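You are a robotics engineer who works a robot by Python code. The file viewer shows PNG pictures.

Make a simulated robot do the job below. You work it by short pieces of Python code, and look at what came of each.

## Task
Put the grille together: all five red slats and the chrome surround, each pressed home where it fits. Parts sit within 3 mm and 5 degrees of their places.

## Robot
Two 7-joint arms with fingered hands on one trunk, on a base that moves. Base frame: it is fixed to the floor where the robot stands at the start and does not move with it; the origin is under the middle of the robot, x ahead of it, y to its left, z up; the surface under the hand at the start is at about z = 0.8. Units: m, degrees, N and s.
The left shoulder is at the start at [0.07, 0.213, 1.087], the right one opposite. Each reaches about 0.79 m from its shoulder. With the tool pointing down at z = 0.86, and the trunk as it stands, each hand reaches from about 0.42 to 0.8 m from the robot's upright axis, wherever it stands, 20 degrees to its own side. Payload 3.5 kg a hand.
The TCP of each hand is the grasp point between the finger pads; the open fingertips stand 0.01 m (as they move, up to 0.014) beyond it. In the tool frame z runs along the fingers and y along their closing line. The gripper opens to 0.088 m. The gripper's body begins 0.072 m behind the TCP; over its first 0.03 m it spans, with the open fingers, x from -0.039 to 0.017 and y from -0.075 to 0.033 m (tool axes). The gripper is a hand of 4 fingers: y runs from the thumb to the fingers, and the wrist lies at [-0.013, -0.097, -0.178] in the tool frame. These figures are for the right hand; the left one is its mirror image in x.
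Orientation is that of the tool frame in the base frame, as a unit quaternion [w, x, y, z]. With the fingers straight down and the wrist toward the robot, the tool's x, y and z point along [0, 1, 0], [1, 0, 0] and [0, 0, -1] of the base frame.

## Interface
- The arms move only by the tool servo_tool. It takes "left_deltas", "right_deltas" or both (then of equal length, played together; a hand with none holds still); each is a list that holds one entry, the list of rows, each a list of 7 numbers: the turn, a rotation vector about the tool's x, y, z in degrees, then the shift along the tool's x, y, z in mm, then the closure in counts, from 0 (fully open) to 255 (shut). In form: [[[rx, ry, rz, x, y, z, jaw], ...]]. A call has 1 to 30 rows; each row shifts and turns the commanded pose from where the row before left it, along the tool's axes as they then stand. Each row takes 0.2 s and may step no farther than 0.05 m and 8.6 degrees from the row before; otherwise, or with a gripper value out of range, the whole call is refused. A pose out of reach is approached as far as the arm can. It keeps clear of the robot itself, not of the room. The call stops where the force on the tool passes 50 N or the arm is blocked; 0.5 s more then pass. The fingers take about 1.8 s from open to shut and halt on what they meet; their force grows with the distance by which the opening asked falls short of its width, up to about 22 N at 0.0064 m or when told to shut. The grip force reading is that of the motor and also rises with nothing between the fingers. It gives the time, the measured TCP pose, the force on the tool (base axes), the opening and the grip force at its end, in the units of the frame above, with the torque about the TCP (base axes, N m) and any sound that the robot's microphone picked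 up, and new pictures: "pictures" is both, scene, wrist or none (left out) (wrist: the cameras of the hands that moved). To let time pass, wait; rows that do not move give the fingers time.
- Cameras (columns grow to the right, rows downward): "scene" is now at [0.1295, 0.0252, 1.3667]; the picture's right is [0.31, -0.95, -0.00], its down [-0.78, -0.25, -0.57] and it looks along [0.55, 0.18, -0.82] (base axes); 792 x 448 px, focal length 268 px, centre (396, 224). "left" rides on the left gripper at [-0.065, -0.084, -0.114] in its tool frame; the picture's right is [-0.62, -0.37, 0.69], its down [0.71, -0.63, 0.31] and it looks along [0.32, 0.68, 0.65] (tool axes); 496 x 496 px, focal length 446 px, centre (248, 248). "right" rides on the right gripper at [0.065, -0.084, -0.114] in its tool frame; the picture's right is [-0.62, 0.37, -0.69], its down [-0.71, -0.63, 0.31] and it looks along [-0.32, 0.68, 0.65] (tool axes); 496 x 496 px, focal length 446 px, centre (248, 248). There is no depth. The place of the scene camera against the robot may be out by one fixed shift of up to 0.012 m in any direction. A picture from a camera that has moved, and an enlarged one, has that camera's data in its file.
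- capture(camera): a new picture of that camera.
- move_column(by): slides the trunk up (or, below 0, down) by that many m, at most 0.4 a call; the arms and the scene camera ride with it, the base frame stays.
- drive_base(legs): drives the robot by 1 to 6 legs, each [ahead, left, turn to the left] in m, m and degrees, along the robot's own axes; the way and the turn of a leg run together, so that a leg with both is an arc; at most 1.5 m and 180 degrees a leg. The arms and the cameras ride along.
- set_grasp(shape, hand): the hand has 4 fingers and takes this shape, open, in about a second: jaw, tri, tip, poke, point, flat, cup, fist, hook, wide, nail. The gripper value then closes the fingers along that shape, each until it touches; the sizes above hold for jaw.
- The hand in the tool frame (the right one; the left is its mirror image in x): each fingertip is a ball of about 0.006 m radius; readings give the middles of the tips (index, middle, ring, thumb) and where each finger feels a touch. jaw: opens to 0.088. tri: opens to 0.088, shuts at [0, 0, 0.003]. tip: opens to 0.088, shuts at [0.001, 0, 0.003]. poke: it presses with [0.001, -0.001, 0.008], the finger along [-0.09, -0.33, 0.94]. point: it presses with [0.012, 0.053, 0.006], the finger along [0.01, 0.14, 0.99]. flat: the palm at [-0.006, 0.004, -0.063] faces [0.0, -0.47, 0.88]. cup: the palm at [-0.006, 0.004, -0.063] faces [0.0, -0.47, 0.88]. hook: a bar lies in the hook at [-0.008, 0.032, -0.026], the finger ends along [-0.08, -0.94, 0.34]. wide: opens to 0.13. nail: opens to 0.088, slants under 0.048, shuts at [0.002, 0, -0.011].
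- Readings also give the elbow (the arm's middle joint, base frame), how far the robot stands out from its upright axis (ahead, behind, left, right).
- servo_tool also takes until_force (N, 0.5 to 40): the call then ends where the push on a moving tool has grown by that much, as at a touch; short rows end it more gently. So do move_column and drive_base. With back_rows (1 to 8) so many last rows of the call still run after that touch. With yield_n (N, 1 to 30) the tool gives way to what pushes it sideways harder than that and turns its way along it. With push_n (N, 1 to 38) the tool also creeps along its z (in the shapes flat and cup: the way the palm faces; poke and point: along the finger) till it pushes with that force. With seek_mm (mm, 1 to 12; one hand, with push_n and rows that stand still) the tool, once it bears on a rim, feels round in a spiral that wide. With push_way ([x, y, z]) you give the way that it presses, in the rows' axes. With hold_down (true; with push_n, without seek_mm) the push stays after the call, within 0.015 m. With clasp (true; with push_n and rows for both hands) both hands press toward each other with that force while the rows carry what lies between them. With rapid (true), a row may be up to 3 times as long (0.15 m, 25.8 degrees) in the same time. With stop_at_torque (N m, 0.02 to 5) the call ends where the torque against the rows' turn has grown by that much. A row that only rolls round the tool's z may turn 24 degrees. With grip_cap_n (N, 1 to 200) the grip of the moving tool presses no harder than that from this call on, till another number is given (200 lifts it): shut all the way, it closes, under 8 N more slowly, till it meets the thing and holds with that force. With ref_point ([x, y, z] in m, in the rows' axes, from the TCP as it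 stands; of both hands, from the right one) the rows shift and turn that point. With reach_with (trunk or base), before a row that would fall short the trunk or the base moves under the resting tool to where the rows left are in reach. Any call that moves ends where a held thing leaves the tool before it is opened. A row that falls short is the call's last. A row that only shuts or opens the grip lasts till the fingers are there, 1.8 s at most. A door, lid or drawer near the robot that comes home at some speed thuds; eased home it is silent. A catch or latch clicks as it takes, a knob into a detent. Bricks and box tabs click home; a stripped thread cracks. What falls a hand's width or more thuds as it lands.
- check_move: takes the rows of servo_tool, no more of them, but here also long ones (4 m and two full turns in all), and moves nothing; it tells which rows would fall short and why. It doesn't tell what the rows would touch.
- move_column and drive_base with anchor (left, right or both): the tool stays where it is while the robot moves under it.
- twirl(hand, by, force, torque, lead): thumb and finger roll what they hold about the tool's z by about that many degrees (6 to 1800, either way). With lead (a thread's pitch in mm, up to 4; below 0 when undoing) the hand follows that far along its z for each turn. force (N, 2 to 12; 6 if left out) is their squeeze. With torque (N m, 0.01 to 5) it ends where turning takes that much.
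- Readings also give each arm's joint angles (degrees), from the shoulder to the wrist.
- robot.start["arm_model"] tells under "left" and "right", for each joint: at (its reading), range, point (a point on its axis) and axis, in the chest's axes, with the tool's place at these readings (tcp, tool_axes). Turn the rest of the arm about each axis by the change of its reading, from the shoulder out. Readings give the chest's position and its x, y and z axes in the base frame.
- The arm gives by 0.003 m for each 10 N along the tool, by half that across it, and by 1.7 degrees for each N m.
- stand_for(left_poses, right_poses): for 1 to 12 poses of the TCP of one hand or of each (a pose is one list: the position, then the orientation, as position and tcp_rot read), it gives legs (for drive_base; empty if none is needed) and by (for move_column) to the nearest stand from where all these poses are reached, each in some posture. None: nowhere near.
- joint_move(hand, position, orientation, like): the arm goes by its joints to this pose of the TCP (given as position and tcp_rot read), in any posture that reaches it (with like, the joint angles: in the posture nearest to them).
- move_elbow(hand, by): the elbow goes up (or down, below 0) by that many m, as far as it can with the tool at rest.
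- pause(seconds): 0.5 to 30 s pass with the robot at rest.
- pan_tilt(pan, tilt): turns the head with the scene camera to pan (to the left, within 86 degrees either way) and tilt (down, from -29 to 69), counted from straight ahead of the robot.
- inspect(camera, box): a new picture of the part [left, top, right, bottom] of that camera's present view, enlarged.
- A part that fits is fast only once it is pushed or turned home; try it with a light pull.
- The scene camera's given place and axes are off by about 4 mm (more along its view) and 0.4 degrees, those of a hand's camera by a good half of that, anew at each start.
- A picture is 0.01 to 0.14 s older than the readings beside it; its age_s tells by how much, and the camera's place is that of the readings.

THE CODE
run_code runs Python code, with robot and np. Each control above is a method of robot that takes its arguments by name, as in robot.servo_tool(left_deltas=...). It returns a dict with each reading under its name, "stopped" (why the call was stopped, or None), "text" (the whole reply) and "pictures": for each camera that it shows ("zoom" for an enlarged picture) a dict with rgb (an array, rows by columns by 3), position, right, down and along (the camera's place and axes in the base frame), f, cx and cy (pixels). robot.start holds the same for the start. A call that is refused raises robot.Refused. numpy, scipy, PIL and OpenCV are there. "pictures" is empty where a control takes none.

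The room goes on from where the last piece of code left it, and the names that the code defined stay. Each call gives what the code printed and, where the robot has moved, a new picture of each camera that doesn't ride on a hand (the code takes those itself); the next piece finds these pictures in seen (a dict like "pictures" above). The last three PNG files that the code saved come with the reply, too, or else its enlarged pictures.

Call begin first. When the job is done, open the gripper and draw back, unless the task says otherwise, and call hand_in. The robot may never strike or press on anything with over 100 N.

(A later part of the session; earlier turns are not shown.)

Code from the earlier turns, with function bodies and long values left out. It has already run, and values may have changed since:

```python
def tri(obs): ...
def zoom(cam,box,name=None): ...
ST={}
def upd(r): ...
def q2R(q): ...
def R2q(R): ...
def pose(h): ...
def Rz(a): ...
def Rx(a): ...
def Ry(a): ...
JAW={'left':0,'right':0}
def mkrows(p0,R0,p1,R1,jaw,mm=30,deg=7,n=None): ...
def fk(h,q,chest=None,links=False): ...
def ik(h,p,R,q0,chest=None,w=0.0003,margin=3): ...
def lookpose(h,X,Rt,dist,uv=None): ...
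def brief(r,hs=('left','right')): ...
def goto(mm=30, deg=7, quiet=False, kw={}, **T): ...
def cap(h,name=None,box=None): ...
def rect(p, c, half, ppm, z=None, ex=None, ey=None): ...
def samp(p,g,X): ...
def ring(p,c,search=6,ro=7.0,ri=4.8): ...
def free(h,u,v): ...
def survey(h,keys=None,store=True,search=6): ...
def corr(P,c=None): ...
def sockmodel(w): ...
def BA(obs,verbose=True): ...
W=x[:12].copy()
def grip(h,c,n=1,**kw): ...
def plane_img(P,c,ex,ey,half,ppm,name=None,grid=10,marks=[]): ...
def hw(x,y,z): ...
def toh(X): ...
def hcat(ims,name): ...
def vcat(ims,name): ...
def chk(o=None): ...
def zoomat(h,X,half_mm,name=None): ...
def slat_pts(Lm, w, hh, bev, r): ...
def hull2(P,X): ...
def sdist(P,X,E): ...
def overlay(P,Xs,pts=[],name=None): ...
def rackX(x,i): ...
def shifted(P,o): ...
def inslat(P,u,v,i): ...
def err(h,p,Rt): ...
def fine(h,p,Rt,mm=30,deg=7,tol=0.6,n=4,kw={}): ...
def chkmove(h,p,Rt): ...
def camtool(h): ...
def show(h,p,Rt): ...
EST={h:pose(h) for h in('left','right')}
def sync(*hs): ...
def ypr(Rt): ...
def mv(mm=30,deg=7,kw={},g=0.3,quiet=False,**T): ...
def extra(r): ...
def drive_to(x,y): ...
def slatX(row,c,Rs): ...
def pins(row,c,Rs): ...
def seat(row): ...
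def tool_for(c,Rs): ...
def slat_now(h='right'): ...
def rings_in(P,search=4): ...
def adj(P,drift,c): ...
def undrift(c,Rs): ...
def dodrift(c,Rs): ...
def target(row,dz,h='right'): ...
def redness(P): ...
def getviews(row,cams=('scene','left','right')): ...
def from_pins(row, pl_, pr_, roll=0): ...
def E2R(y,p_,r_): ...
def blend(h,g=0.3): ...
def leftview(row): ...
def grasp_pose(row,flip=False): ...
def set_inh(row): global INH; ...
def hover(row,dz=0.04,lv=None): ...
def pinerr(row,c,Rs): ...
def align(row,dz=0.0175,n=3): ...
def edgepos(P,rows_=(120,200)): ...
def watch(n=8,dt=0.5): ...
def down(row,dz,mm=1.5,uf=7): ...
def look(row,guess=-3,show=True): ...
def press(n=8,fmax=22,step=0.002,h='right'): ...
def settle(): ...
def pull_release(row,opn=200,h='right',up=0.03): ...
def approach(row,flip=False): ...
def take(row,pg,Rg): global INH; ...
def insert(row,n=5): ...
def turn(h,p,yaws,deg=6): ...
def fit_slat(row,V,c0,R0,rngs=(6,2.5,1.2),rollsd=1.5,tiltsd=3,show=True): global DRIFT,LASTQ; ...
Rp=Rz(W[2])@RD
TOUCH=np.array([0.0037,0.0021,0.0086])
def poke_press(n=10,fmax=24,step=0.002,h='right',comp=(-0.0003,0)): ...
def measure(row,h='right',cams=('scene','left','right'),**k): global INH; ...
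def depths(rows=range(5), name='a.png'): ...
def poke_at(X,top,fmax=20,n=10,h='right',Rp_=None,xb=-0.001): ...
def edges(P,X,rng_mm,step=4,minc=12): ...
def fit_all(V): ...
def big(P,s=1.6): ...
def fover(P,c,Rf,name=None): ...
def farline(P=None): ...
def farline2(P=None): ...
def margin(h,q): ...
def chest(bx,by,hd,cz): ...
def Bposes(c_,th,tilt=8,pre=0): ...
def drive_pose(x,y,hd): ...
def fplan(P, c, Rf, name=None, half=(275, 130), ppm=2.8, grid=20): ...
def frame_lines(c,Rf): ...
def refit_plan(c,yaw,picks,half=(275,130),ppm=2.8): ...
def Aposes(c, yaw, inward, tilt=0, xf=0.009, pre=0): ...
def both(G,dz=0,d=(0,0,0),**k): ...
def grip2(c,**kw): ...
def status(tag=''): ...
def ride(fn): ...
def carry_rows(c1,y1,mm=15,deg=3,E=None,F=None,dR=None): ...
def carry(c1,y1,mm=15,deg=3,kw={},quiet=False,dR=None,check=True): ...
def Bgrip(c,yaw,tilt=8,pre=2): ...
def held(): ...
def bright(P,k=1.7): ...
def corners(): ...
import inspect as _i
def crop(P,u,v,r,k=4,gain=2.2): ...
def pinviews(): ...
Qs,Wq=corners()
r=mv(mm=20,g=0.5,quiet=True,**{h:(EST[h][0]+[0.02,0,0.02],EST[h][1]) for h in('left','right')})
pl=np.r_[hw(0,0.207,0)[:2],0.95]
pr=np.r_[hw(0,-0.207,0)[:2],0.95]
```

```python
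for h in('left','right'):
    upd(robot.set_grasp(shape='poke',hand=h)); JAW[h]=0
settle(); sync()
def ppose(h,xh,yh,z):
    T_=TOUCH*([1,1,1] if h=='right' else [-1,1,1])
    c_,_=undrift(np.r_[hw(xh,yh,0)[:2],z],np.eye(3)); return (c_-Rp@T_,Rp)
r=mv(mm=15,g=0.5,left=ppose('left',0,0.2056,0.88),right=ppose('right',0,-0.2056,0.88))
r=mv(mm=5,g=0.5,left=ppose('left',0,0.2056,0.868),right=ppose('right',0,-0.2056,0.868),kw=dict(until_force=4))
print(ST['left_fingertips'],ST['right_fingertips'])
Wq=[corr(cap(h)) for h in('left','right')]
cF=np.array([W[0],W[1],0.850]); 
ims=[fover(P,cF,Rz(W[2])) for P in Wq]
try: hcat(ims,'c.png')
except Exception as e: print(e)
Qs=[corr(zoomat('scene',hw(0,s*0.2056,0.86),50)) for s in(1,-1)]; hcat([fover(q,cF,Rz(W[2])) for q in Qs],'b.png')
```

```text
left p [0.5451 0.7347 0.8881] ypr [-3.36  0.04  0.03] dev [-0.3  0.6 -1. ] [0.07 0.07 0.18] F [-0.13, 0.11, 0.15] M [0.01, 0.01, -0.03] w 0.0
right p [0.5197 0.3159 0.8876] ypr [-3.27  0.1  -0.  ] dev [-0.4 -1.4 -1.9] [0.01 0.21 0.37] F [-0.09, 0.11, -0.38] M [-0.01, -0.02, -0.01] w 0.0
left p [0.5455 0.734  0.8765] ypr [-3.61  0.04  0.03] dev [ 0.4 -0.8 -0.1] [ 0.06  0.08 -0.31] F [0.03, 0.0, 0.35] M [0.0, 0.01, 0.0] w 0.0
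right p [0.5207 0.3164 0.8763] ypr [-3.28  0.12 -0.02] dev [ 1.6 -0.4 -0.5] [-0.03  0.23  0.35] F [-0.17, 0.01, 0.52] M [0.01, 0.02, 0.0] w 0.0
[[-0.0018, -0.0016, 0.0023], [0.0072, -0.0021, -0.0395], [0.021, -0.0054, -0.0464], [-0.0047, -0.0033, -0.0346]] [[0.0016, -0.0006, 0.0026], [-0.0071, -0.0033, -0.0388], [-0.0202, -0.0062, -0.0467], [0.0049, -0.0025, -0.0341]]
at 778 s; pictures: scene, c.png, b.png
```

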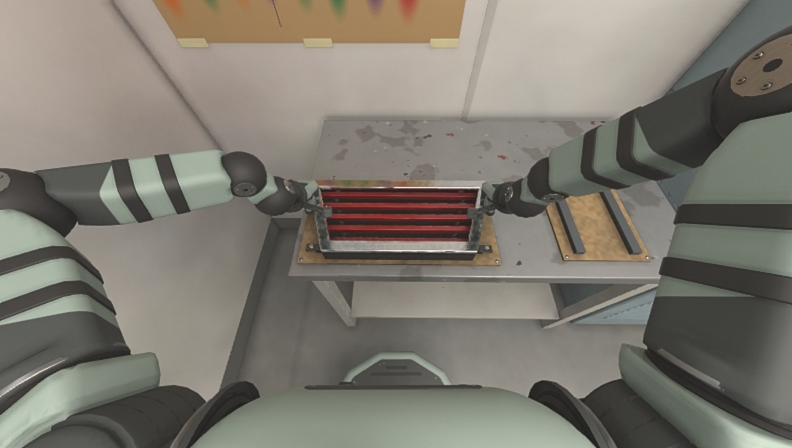

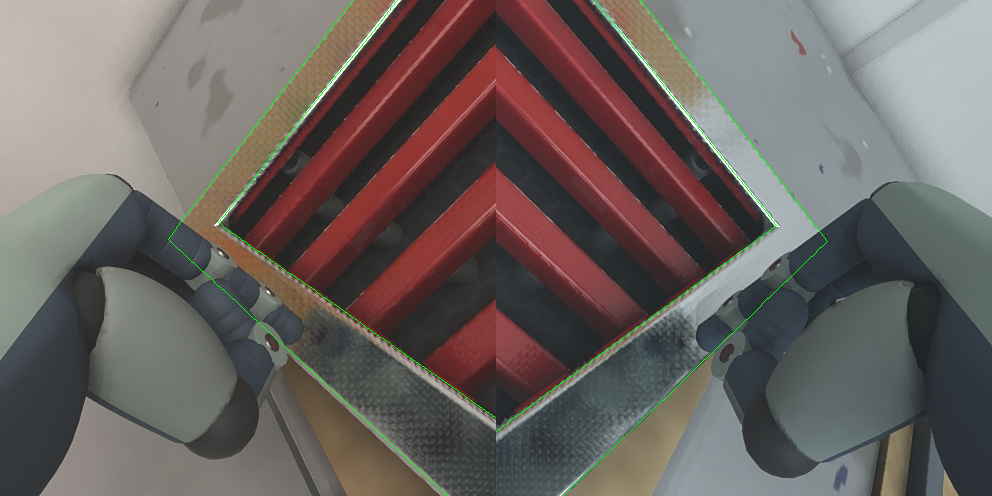

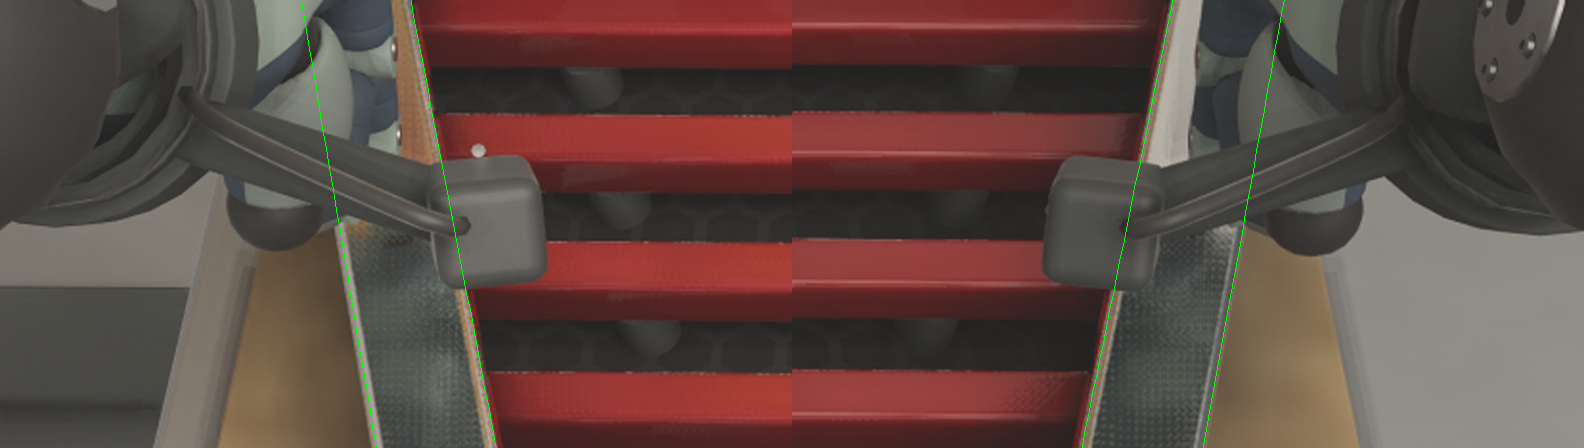

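```python
def tipz(h):
    p,Rt=pose(h); t=np.array(ST[h+'_fingertips'][0]); X=p+Rt@t; return np.round(toh(X)*1000,1), round((X[2]-0.006)*1000,1)
def press2(n=10,fmax=21,step=0.002,comp=-0.00015):
    for i in range(n):
        T={}
        for h in('left','right'):
            p,Rt=EST[h]; f=ST[h+'_mean force'][2]; o=ST[('left' if h=='right' else 'right')+'_mean force'][2]
            s=0 if f>fmax else (step*0.5 if f>o+5 else step)
            T[h]=(p+[comp*(f>4)*(s>0),0,-s],Rt)
        ST.pop('heard',None); ST['_h']=None
        r=mv(mm=1.0,g=0.0,quiet=True,kw=dict(until_force=12),**T)
        print(i,*['| %s F %s tip %s'%(h,ST[h+'_mean force'],tipz(h)) for h in('left','right')],r.get('heard'),ST.get('heard'),ST.get('_h'))
        if r.get('heard') or ST.get('heard') or ST.get('_h'): return True
        if r['stopped'] or min(ST[h+'_mean force'][2] for h in('left','right'))>fmax: return False
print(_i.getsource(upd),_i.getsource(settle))
r=mv(mm=3,g=0.3,left=ppose('left',0,0.2056,0.8615),right=ppose('right',0,-0.2056,0.8615),kw=dict(until_force=4))
print(press2(n=9))
```

```text
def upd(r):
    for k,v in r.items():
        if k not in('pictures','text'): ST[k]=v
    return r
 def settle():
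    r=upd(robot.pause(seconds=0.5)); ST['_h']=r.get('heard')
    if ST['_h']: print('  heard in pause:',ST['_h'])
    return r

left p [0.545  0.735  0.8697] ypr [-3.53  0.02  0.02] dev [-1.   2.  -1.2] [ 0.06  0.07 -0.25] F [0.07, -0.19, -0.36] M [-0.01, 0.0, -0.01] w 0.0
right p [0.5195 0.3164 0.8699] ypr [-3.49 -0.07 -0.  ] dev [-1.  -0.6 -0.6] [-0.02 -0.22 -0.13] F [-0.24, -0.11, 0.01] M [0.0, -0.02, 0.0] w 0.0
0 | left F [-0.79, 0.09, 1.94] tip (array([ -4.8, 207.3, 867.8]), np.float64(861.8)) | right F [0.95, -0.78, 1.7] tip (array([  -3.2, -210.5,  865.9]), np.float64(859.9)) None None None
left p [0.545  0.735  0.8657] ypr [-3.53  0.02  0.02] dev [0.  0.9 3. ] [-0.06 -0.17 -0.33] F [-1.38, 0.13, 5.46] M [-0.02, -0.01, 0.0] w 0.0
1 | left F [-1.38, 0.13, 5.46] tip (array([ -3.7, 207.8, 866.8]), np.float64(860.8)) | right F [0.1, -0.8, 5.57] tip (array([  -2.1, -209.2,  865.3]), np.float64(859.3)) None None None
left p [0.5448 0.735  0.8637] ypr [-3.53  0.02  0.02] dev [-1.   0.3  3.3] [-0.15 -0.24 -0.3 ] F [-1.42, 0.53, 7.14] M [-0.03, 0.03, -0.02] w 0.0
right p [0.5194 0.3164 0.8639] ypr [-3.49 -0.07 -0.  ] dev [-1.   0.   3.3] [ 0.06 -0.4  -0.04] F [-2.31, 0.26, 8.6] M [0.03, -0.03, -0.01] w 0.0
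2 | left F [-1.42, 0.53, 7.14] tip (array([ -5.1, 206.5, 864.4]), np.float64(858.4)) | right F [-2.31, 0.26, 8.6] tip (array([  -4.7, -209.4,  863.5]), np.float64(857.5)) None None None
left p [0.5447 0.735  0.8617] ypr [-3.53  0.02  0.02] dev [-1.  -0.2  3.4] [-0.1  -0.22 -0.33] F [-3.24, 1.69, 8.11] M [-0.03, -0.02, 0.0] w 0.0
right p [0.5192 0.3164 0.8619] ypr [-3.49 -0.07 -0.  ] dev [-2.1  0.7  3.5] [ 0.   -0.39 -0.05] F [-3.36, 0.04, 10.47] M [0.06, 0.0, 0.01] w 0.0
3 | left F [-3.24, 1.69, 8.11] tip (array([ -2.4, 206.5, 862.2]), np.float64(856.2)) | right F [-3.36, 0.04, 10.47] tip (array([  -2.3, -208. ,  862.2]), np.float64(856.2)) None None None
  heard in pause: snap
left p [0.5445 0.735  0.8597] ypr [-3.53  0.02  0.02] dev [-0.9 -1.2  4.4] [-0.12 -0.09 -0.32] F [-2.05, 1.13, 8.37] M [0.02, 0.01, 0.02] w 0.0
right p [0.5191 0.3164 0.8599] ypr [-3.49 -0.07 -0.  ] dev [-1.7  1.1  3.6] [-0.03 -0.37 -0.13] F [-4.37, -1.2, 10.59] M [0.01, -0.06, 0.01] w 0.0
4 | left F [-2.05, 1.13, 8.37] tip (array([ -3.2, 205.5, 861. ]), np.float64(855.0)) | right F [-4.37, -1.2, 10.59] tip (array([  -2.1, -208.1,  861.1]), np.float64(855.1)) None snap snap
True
at 788 s; pictures: scene
```

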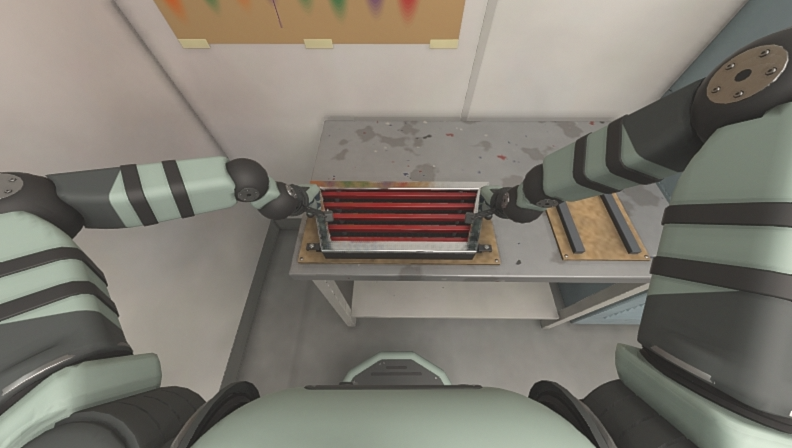

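```python
print(press2(n=2,fmax=16))
r=mv(mm=3,g=0.0,quiet=True,**{h:(EST[h][0]+[0,0,0.015],EST[h][1]) for h in('left','right')})
r=mv(mm=20,g=0.5,quiet=True,**{h:(EST[h][0]+[0,0,0.07],EST[h][1]) for h in('left','right')})
Qs,Wq=corners()
status()
```

```text
left p [0.5444 0.735  0.8577] ypr [-3.53  0.02  0.02] dev [ 0.2 -0.1  5.5] [-0.23 -0.42 -0.26] F [-0.14, 1.04, 10.32] M [-0.01, -0.03, 0.03] w 0.0
right p [0.5189 0.3164 0.8579] ypr [-3.49 -0.07 -0.  ] dev [-1.4  0.8  5.8] [ 0.04 -0.5  -0.02] F [-3.87, -0.17, 12.66] M [0.04, -0.05, 0.02] w 0.0
0 | left F [-0.14, 1.04, 10.32] tip (array([ -2.6, 206. , 861.4]), np.float64(855.4)) | right F [-3.87, -0.17, 12.66] tip (array([  -1.9, -208.1,  860.8]), np.float64(854.8)) None None None
left p [0.5442 0.735  0.8557] ypr [-3.53  0.02  0.02] dev [ 1.1 -0.3  7.8] [-0.27 -0.49 -0.26] F [-2.0, 1.82, 14.85] M [0.0, -0.02, -0.02] w 0.0
right p [0.5188 0.3164 0.8559] ypr [-3.49 -0.07 -0.  ] dev [-0.6  1.1  7.8] [ 0.08 -0.81 -0.05] F [-3.48, -0.82, 16.14] M [0.03, -0.02, -0.02] w 0.0
1 | left F [-2.0, 1.82, 14.85] tip (array([ -2.6, 205.9, 861.6]), np.float64(855.6)) | right F [-3.48, -0.82, 16.14] tip (array([  -1.9, -208.1,  860.7]), np.float64(854.7)) None None None
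None
 794.4 
  left F [-0.19, -0.17, -0.4] M [-0.01, 0.01, -0.01] w 0.0 gf 0.1 touch [[-0.0042, 0.0014, 0.0091], None, None, None] 
  right F [-0.22, -0.38, 0.3] M [0.01, -0.01, 0.01] w 0.0 gf 0.0 touch [[0.0043, 0.0048, 0.0088], None, None, None]
at 794 s; pictures: scene, a.png, b.png, c.png
```

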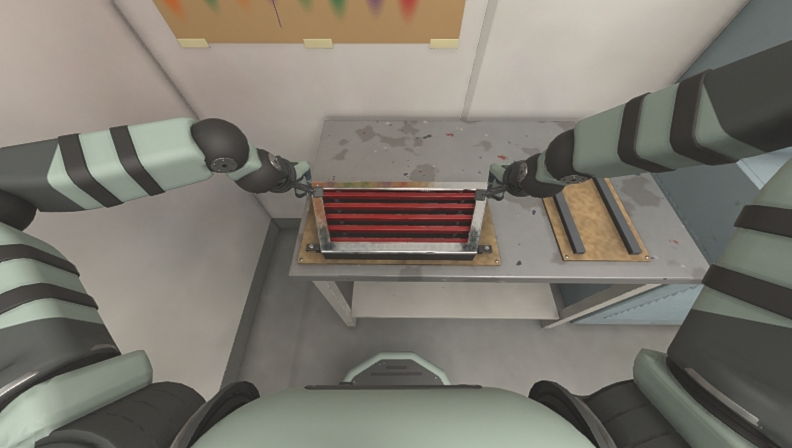

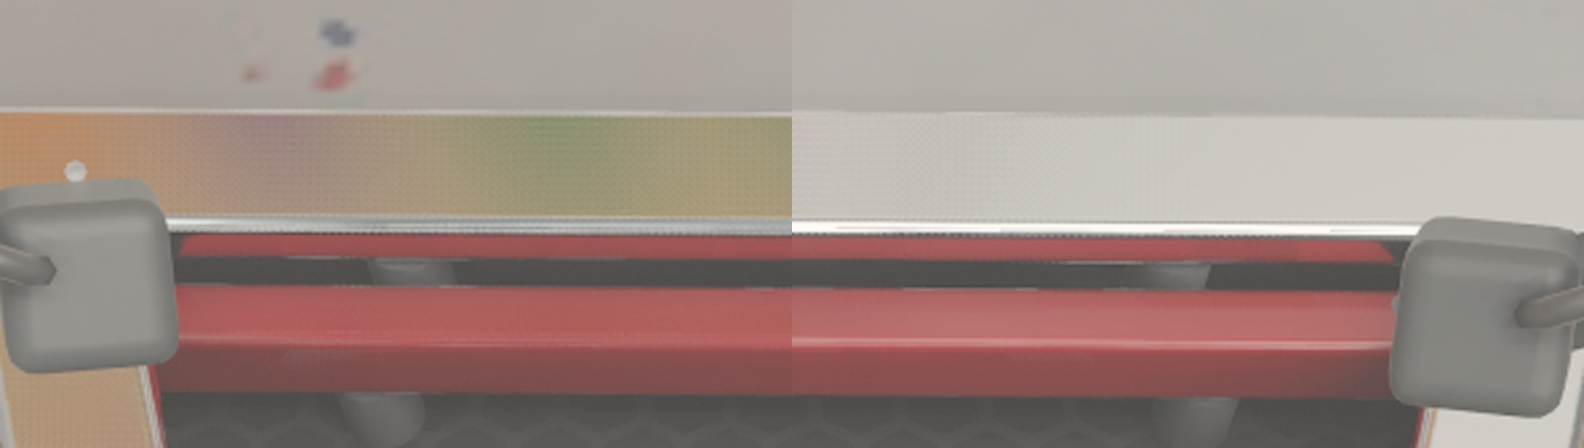

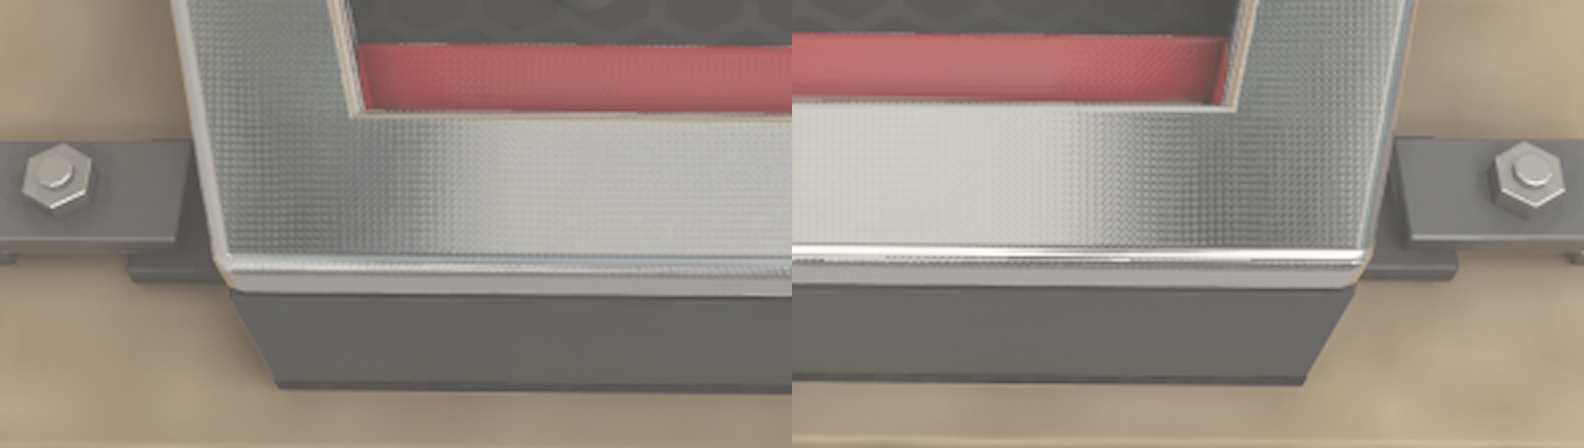

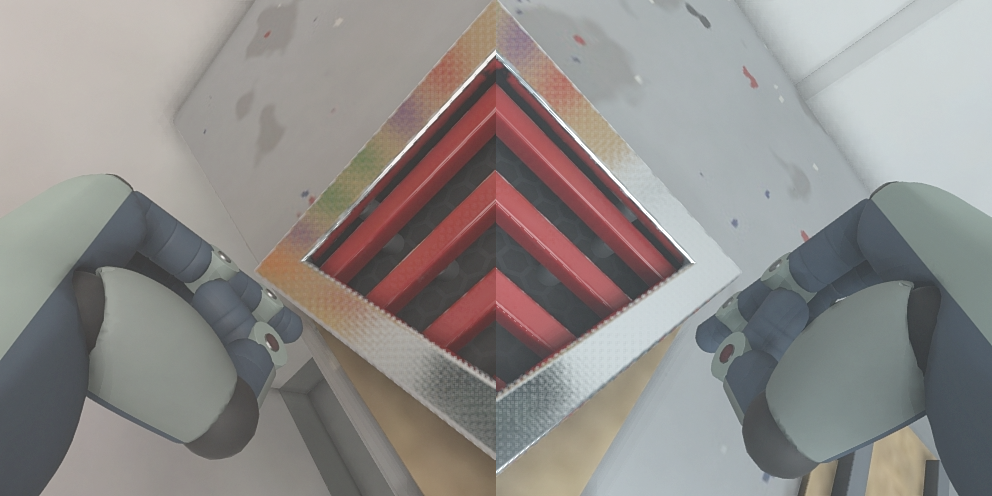

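```python
for xh,yh in((0.095,0.172),(-0.095,0.124)):
    T={'left':ppose('left',xh,yh,0.885),'right':ppose('right',xh,-yh,0.885)}
    ok=[chkmove(h,*T[h]) for h in T]; print(ok)
    if not all(o.startswith('every row') for o in ok): break
    mv(mm=20,g=0.5,quiet=True,**T)
    mv(mm=6,g=0.5,quiet=True,left=ppose('left',xh,yh,0.863),right=ppose('right',xh,-yh,0.863))
    mv(mm=3,g=0.3,quiet=True,left=ppose('left',xh,yh,0.856),right=ppose('right',xh,-yh,0.856),kw=dict(until_force=4))
    print(press2(n=5,fmax=11))
    r=mv(mm=3,g=0.0,quiet=True,**{h:(EST[h][0]+[0,0,0.012],EST[h][1]) for h in('left','right')})
    r=mv(mm=15,g=0.5,quiet=True,**{h:(EST[h][0]+[0,0,0.03],EST[h][1]) for h in('left','right')})
status()
```

```text
['every row is in reach\nleft fingertips at the last pose, as now bent (base frame): [[0.636, 0.692, 0.892], [0.634, 0.702, 0.933], [0.632, 0.716, 0.94], [0.634, 0.69, 0.928]]', 'every row is in reach\nright fingertips at the last pose, as now bent (base frame): [[0.616, 0.346, 0.891], [0.613, 0.336, 0.932], [0.609, 0.324, 0.94], [0.614, 0.349, 0.927]]']
0 | left F [-0.09, 0.15, -0.21] tip (array([ 90.1, 172.3, 861. ]), np.float64(855.0)) | right F [0.06, -0.17, 0.13] tip (array([  94. , -174. ,  861.4]), np.float64(855.4)) None None None
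right p [0.6169 0.3444 0.8609] ypr [-3.48 -0.01 -0.04] dev [0.5 1.1 2.8] [ 0.08 -0.28 -0.12] F [0.34, -1.13, 5.06] M [0.02, 0.01, -0.02] w 0.0
1 | left F [-0.14, 0.17, 3.65] tip (array([ 90.5, 172.1, 861.8]), np.float64(855.8)) | right F [0.34, -1.13, 5.06] tip (array([  94.3, -173.5,  860. ]), np.float64(854.0)) None None None
left p [0.6382 0.6952 0.8587] ypr [-3.43 -0.04  0.03] dev [-0.3 -0.2  4.1] [-0.06 -0.31  0.08] F [-1.3, 1.06, 6.64] M [-0.02, -0.03, 0.0] w 0.0
right p [0.6168 0.3444 0.8589] ypr [-3.48 -0.01 -0.04] dev [1.2 0.3 3.8] [ 0.06 -0.46 -0.1 ] F [-0.84, -1.23, 7.41] M [0.03, -0.05, -0.02] w 0.0
2 | left F [-1.3, 1.06, 6.64] tip (array([ 92.3, 172.9, 859.1]), np.float64(853.1)) | right F [-0.84, -1.23, 7.41] tip (array([  94.1, -175. ,  860.6]), np.float64(854.6)) None None None
left p [0.6381 0.6952 0.8567] ypr [-3.43 -0.04  0.03] dev [ 0.1 -0.3  6.2] [-0.18 -0.51  0.05] F [-0.95, 0.37, 9.37] M [-0.04, 0.0, -0.01] w 0.0
right p [0.6166 0.3444 0.8569] ypr [-3.48 -0.01 -0.04] dev [1.  1.  6.3] [ 0.1  -0.64 -0.14] F [-1.22, -1.21, 11.37] M [0.06, -0.02, 0.0] w 0.0
3 | left F [-0.95, 0.37, 9.37] tip (array([ 92.6, 173. , 859. ]), np.float64(853.0)) | right F [-1.22, -1.21, 11.37] tip (array([  93.8, -175.1,  860.6]), np.float64(854.6)) None None None
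left p [0.6379 0.6952 0.8547] ypr [-3.43 -0.04  0.03] dev [ 0.2 -0.4  8. ] [-0.31 -0.57  0.02] F [-2.16, 0.27, 12.21] M [-0.02, 0.0, -0.01] w 0.0
right p [0.6166 0.3444 0.8569] ypr [-3.48 -0.01 -0.04] dev [0.5 1.1 6.6] [ 0.1  -0.64 -0.14] F [-0.95, -0.74, 11.44] M [0.05, -0.04, -0.02] w 0.0
4 | left F [-2.16, 0.27, 12.21] tip (array([ 93.1, 172.5, 861.2]), np.float64(855.2)) | right F [-0.95, -0.74, 11.44] tip (array([  93.5, -174.2,  861.3]), np.float64(855.3)) None None None
False
['every row is in reach\nleft fingertips at the last pose, as now bent (base frame): [[0.443, 0.656, 0.891], [0.442, 0.665, 0.932], [0.44, 0.679, 0.939], [0.441, 0.653, 0.927]]', 'every row is in reach\nright fingertips at the last pose, as now bent (base frame): [[0.431, 0.405, 0.89], [0.427, 0.395, 0.932], [0.423, 0.383, 0.94], [0.428, 0.408, 0.927]]']
0 | left F [-0.03, 0.78, 1.86] tip (array([-98.6, 124.1, 860.9]), np.float64(854.9)) | right F [0.83, -1.21, 4.21] tip (array([ -98.4, -125.7,  860. ]), np.float64(854.0)) None None None
right p [0.4298 0.404  0.8603] ypr [-3.4   0.05  0.03] dev [0.9 0.1 3.3] [ 0.14 -0.3   0.14] F [1.2, -0.47, 8.51] M [0.01, -0.02, 0.02] w 0.0
1 | left F [-0.59, 0.18, 7.6] tip (array([-97.5, 124.5, 859.5]), np.float64(853.5)) | right F [1.2, -0.47, 8.51] tip (array([ -96.8, -127.2,  861.1]), np.float64(855.1)) None None None
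left p [0.4452 0.6588 0.8586] ypr [-3.44 -0.02  0.02] dev [-0.9 -0.3  4.7] [-0.21 -0.42 -0.01] F [-0.46, 0.39, 10.29] M [-0.04, 0.01, -0.03] w 0.0
right p [0.4296 0.404  0.8583] ypr [-3.4   0.05  0.03] dev [1.7 0.4 4.7] [ 0.24 -0.48  0.24] F [1.46, -0.09, 12.35] M [0.07, -0.06, 0.02] w 0.0
2 | left F [-0.46, 0.39, 10.29] tip (array([-99.4, 124. , 861.2]), np.float64(855.2)) | right F [1.46, -0.09, 12.35] tip (array([ -96.2, -127.5,  861.5]), np.float64(855.5)) None None None
left p [0.445  0.6588 0.8566] ypr [-3.44 -0.02  0.02] dev [-1.2 -0.2  6.1] [-0.24 -0.47  0.04] F [-0.92, 1.27, 14.63] M [-0.07, 0.0, 0.01] w 0.0
right p [0.4296 0.404  0.8583] ypr [-3.4   0.05  0.03] dev [-0.3  1.1  5. ] [ 0.28 -0.39  0.16] F [-0.01, 0.49, 13.35] M [0.05, -0.07, 0.02] w 0.0
3 | left F [-0.92, 1.27, 14.63] tip (array([-99.1, 125.3, 860.8]), np.float64(854.8)) | right F [-0.01, 0.49, 13.35] tip (array([ -98.4, -125.1,  860.5]), np.float64(854.5)) None None None
False
 828.7 
  left F [0.23, -0.17, 0.12] M [-0.04, -0.02, 0.01] w 0.0 gf 0.1 touch [[-0.0037, 0.0034, 0.0082], None, None, None] 
  right F [0.13, 0.2, 0.0] M [-0.01, 0.01, 0.01] w 0.0 gf 0.1 touch [[0.0036, 0.0031, 0.0089], None, None, None]
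at 829 s; pictures: scene
```

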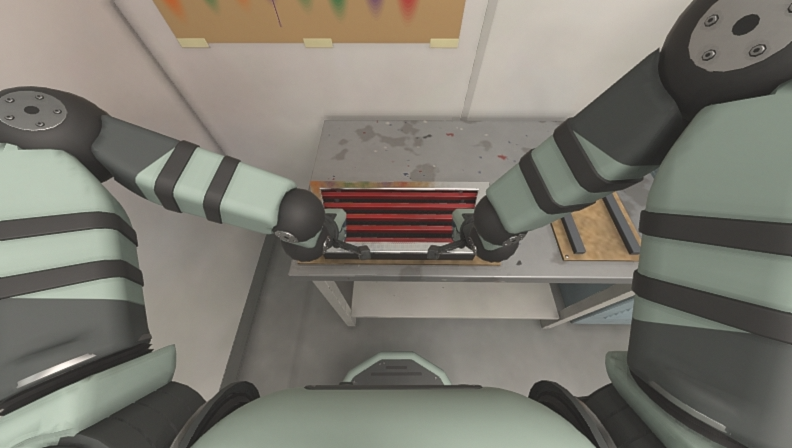

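```python
T={'left':(np.array([0.47,0.80,1.02]),Rp),'right':(np.array([0.44,0.27,1.02]),Rp)}
mv(mm=20,g=0.5,quiet=True,**{h:(EST[h][0]+[0,0,0.05],EST[h][1]) for h in('left','right')})
print([chkmove(h,*T[h])[:60] for h in T])
mv(mm=25,g=0.5,**T)
for h in('left','right'):
    upd(robot.set_grasp(shape='jaw',hand=h)); JAW[h]=0
grip2(0,grip_cap_n=200)
settle(); sync(); status()
Z=corr(zoomat('scene',hw(0,0,0.85),150,'a.png'))
Zp=fover(Z,np.array([W[0],W[1],0.844]),Rz(W[2]),'b.png')
Wq=[corr(cap(h)) for h in('left','right')]; hcat([bright(q,1.2) for q in Wq],'c.png')
print(ST['left_elbow'],ST['right_elbow'],ST['stands out'])
```

```text
['every row is in reach\nleft fingertips at the last pose, as n', 'every row is in reach\nright fingertips at the last pose, as ']
left p [0.47   0.7999 1.0185] ypr [-3.5   0.03 -0.09] dev [-0.  -0.3 -2.9] [-0.17  0.07 -0.1 ] F [-0.02, 0.23, 0.23] M [-0.01, -0.02, -0.02] w 0.0
right p [0.4396 0.2694 1.0201] ypr [-3.35  0.06  0.05] dev [-0.8 -1.2  0.3] [0.1  0.12 0.2 ] F [0.0, -0.05, -0.04] M [0.01, 0.02, -0.03] w 0.0
left w 0.0807 gf 0.1 None
right w 0.0833 gf 0.1 None
{}
 835.6 
  left F [-0.21, -0.17, 0.14] M [0.03, 0.03, 0.0] w 0.0807 gf 0.1 touch [[-0.0037, 0.0034, 0.0082], None, None, None] 
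  right F [0.01, 0.22, 0.19] M [0.01, -0.04, -0.03] w 0.0832 gf 0.0 touch [[0.0036, 0.0031, 0.0089], None, None, None]
[0.2175, 1.0128, 1.2666] [0.1424, 0.168, 1.3892] [0.502, 0.265, 0.536, 0.455]
at 837 s; pictures: scene, a.png, b.png, c.png
```

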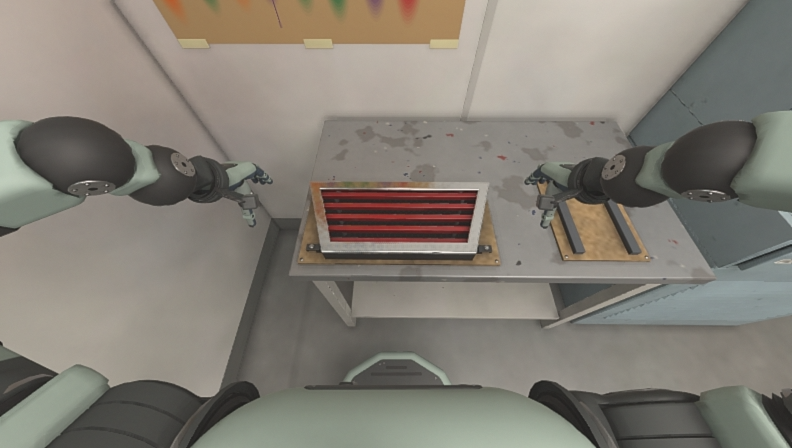

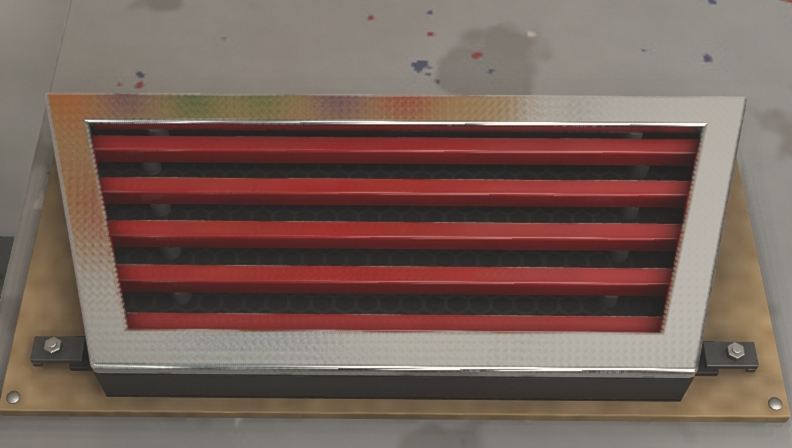

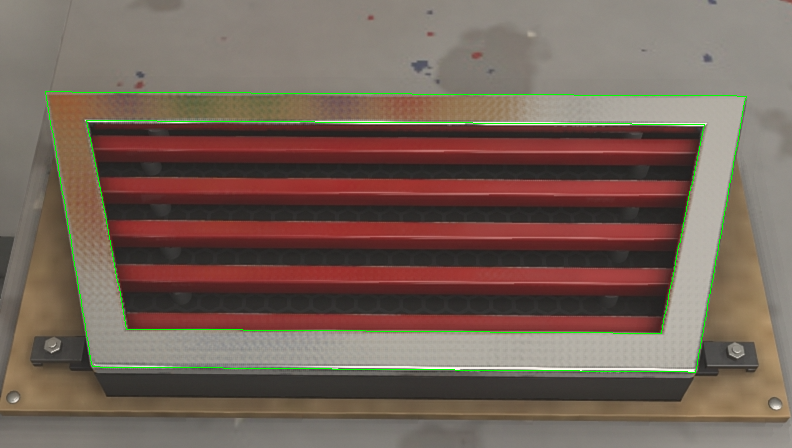

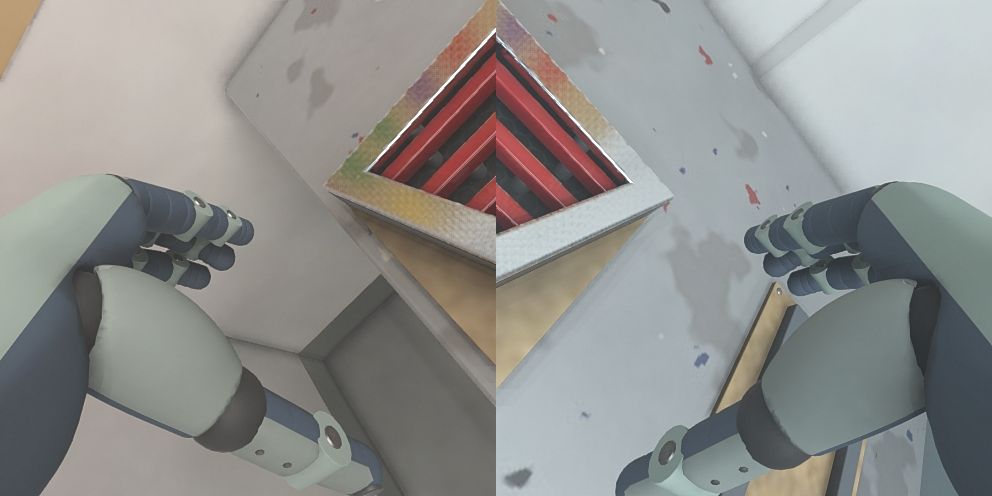

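Request:
hand_in()

```text
Handed in.
```

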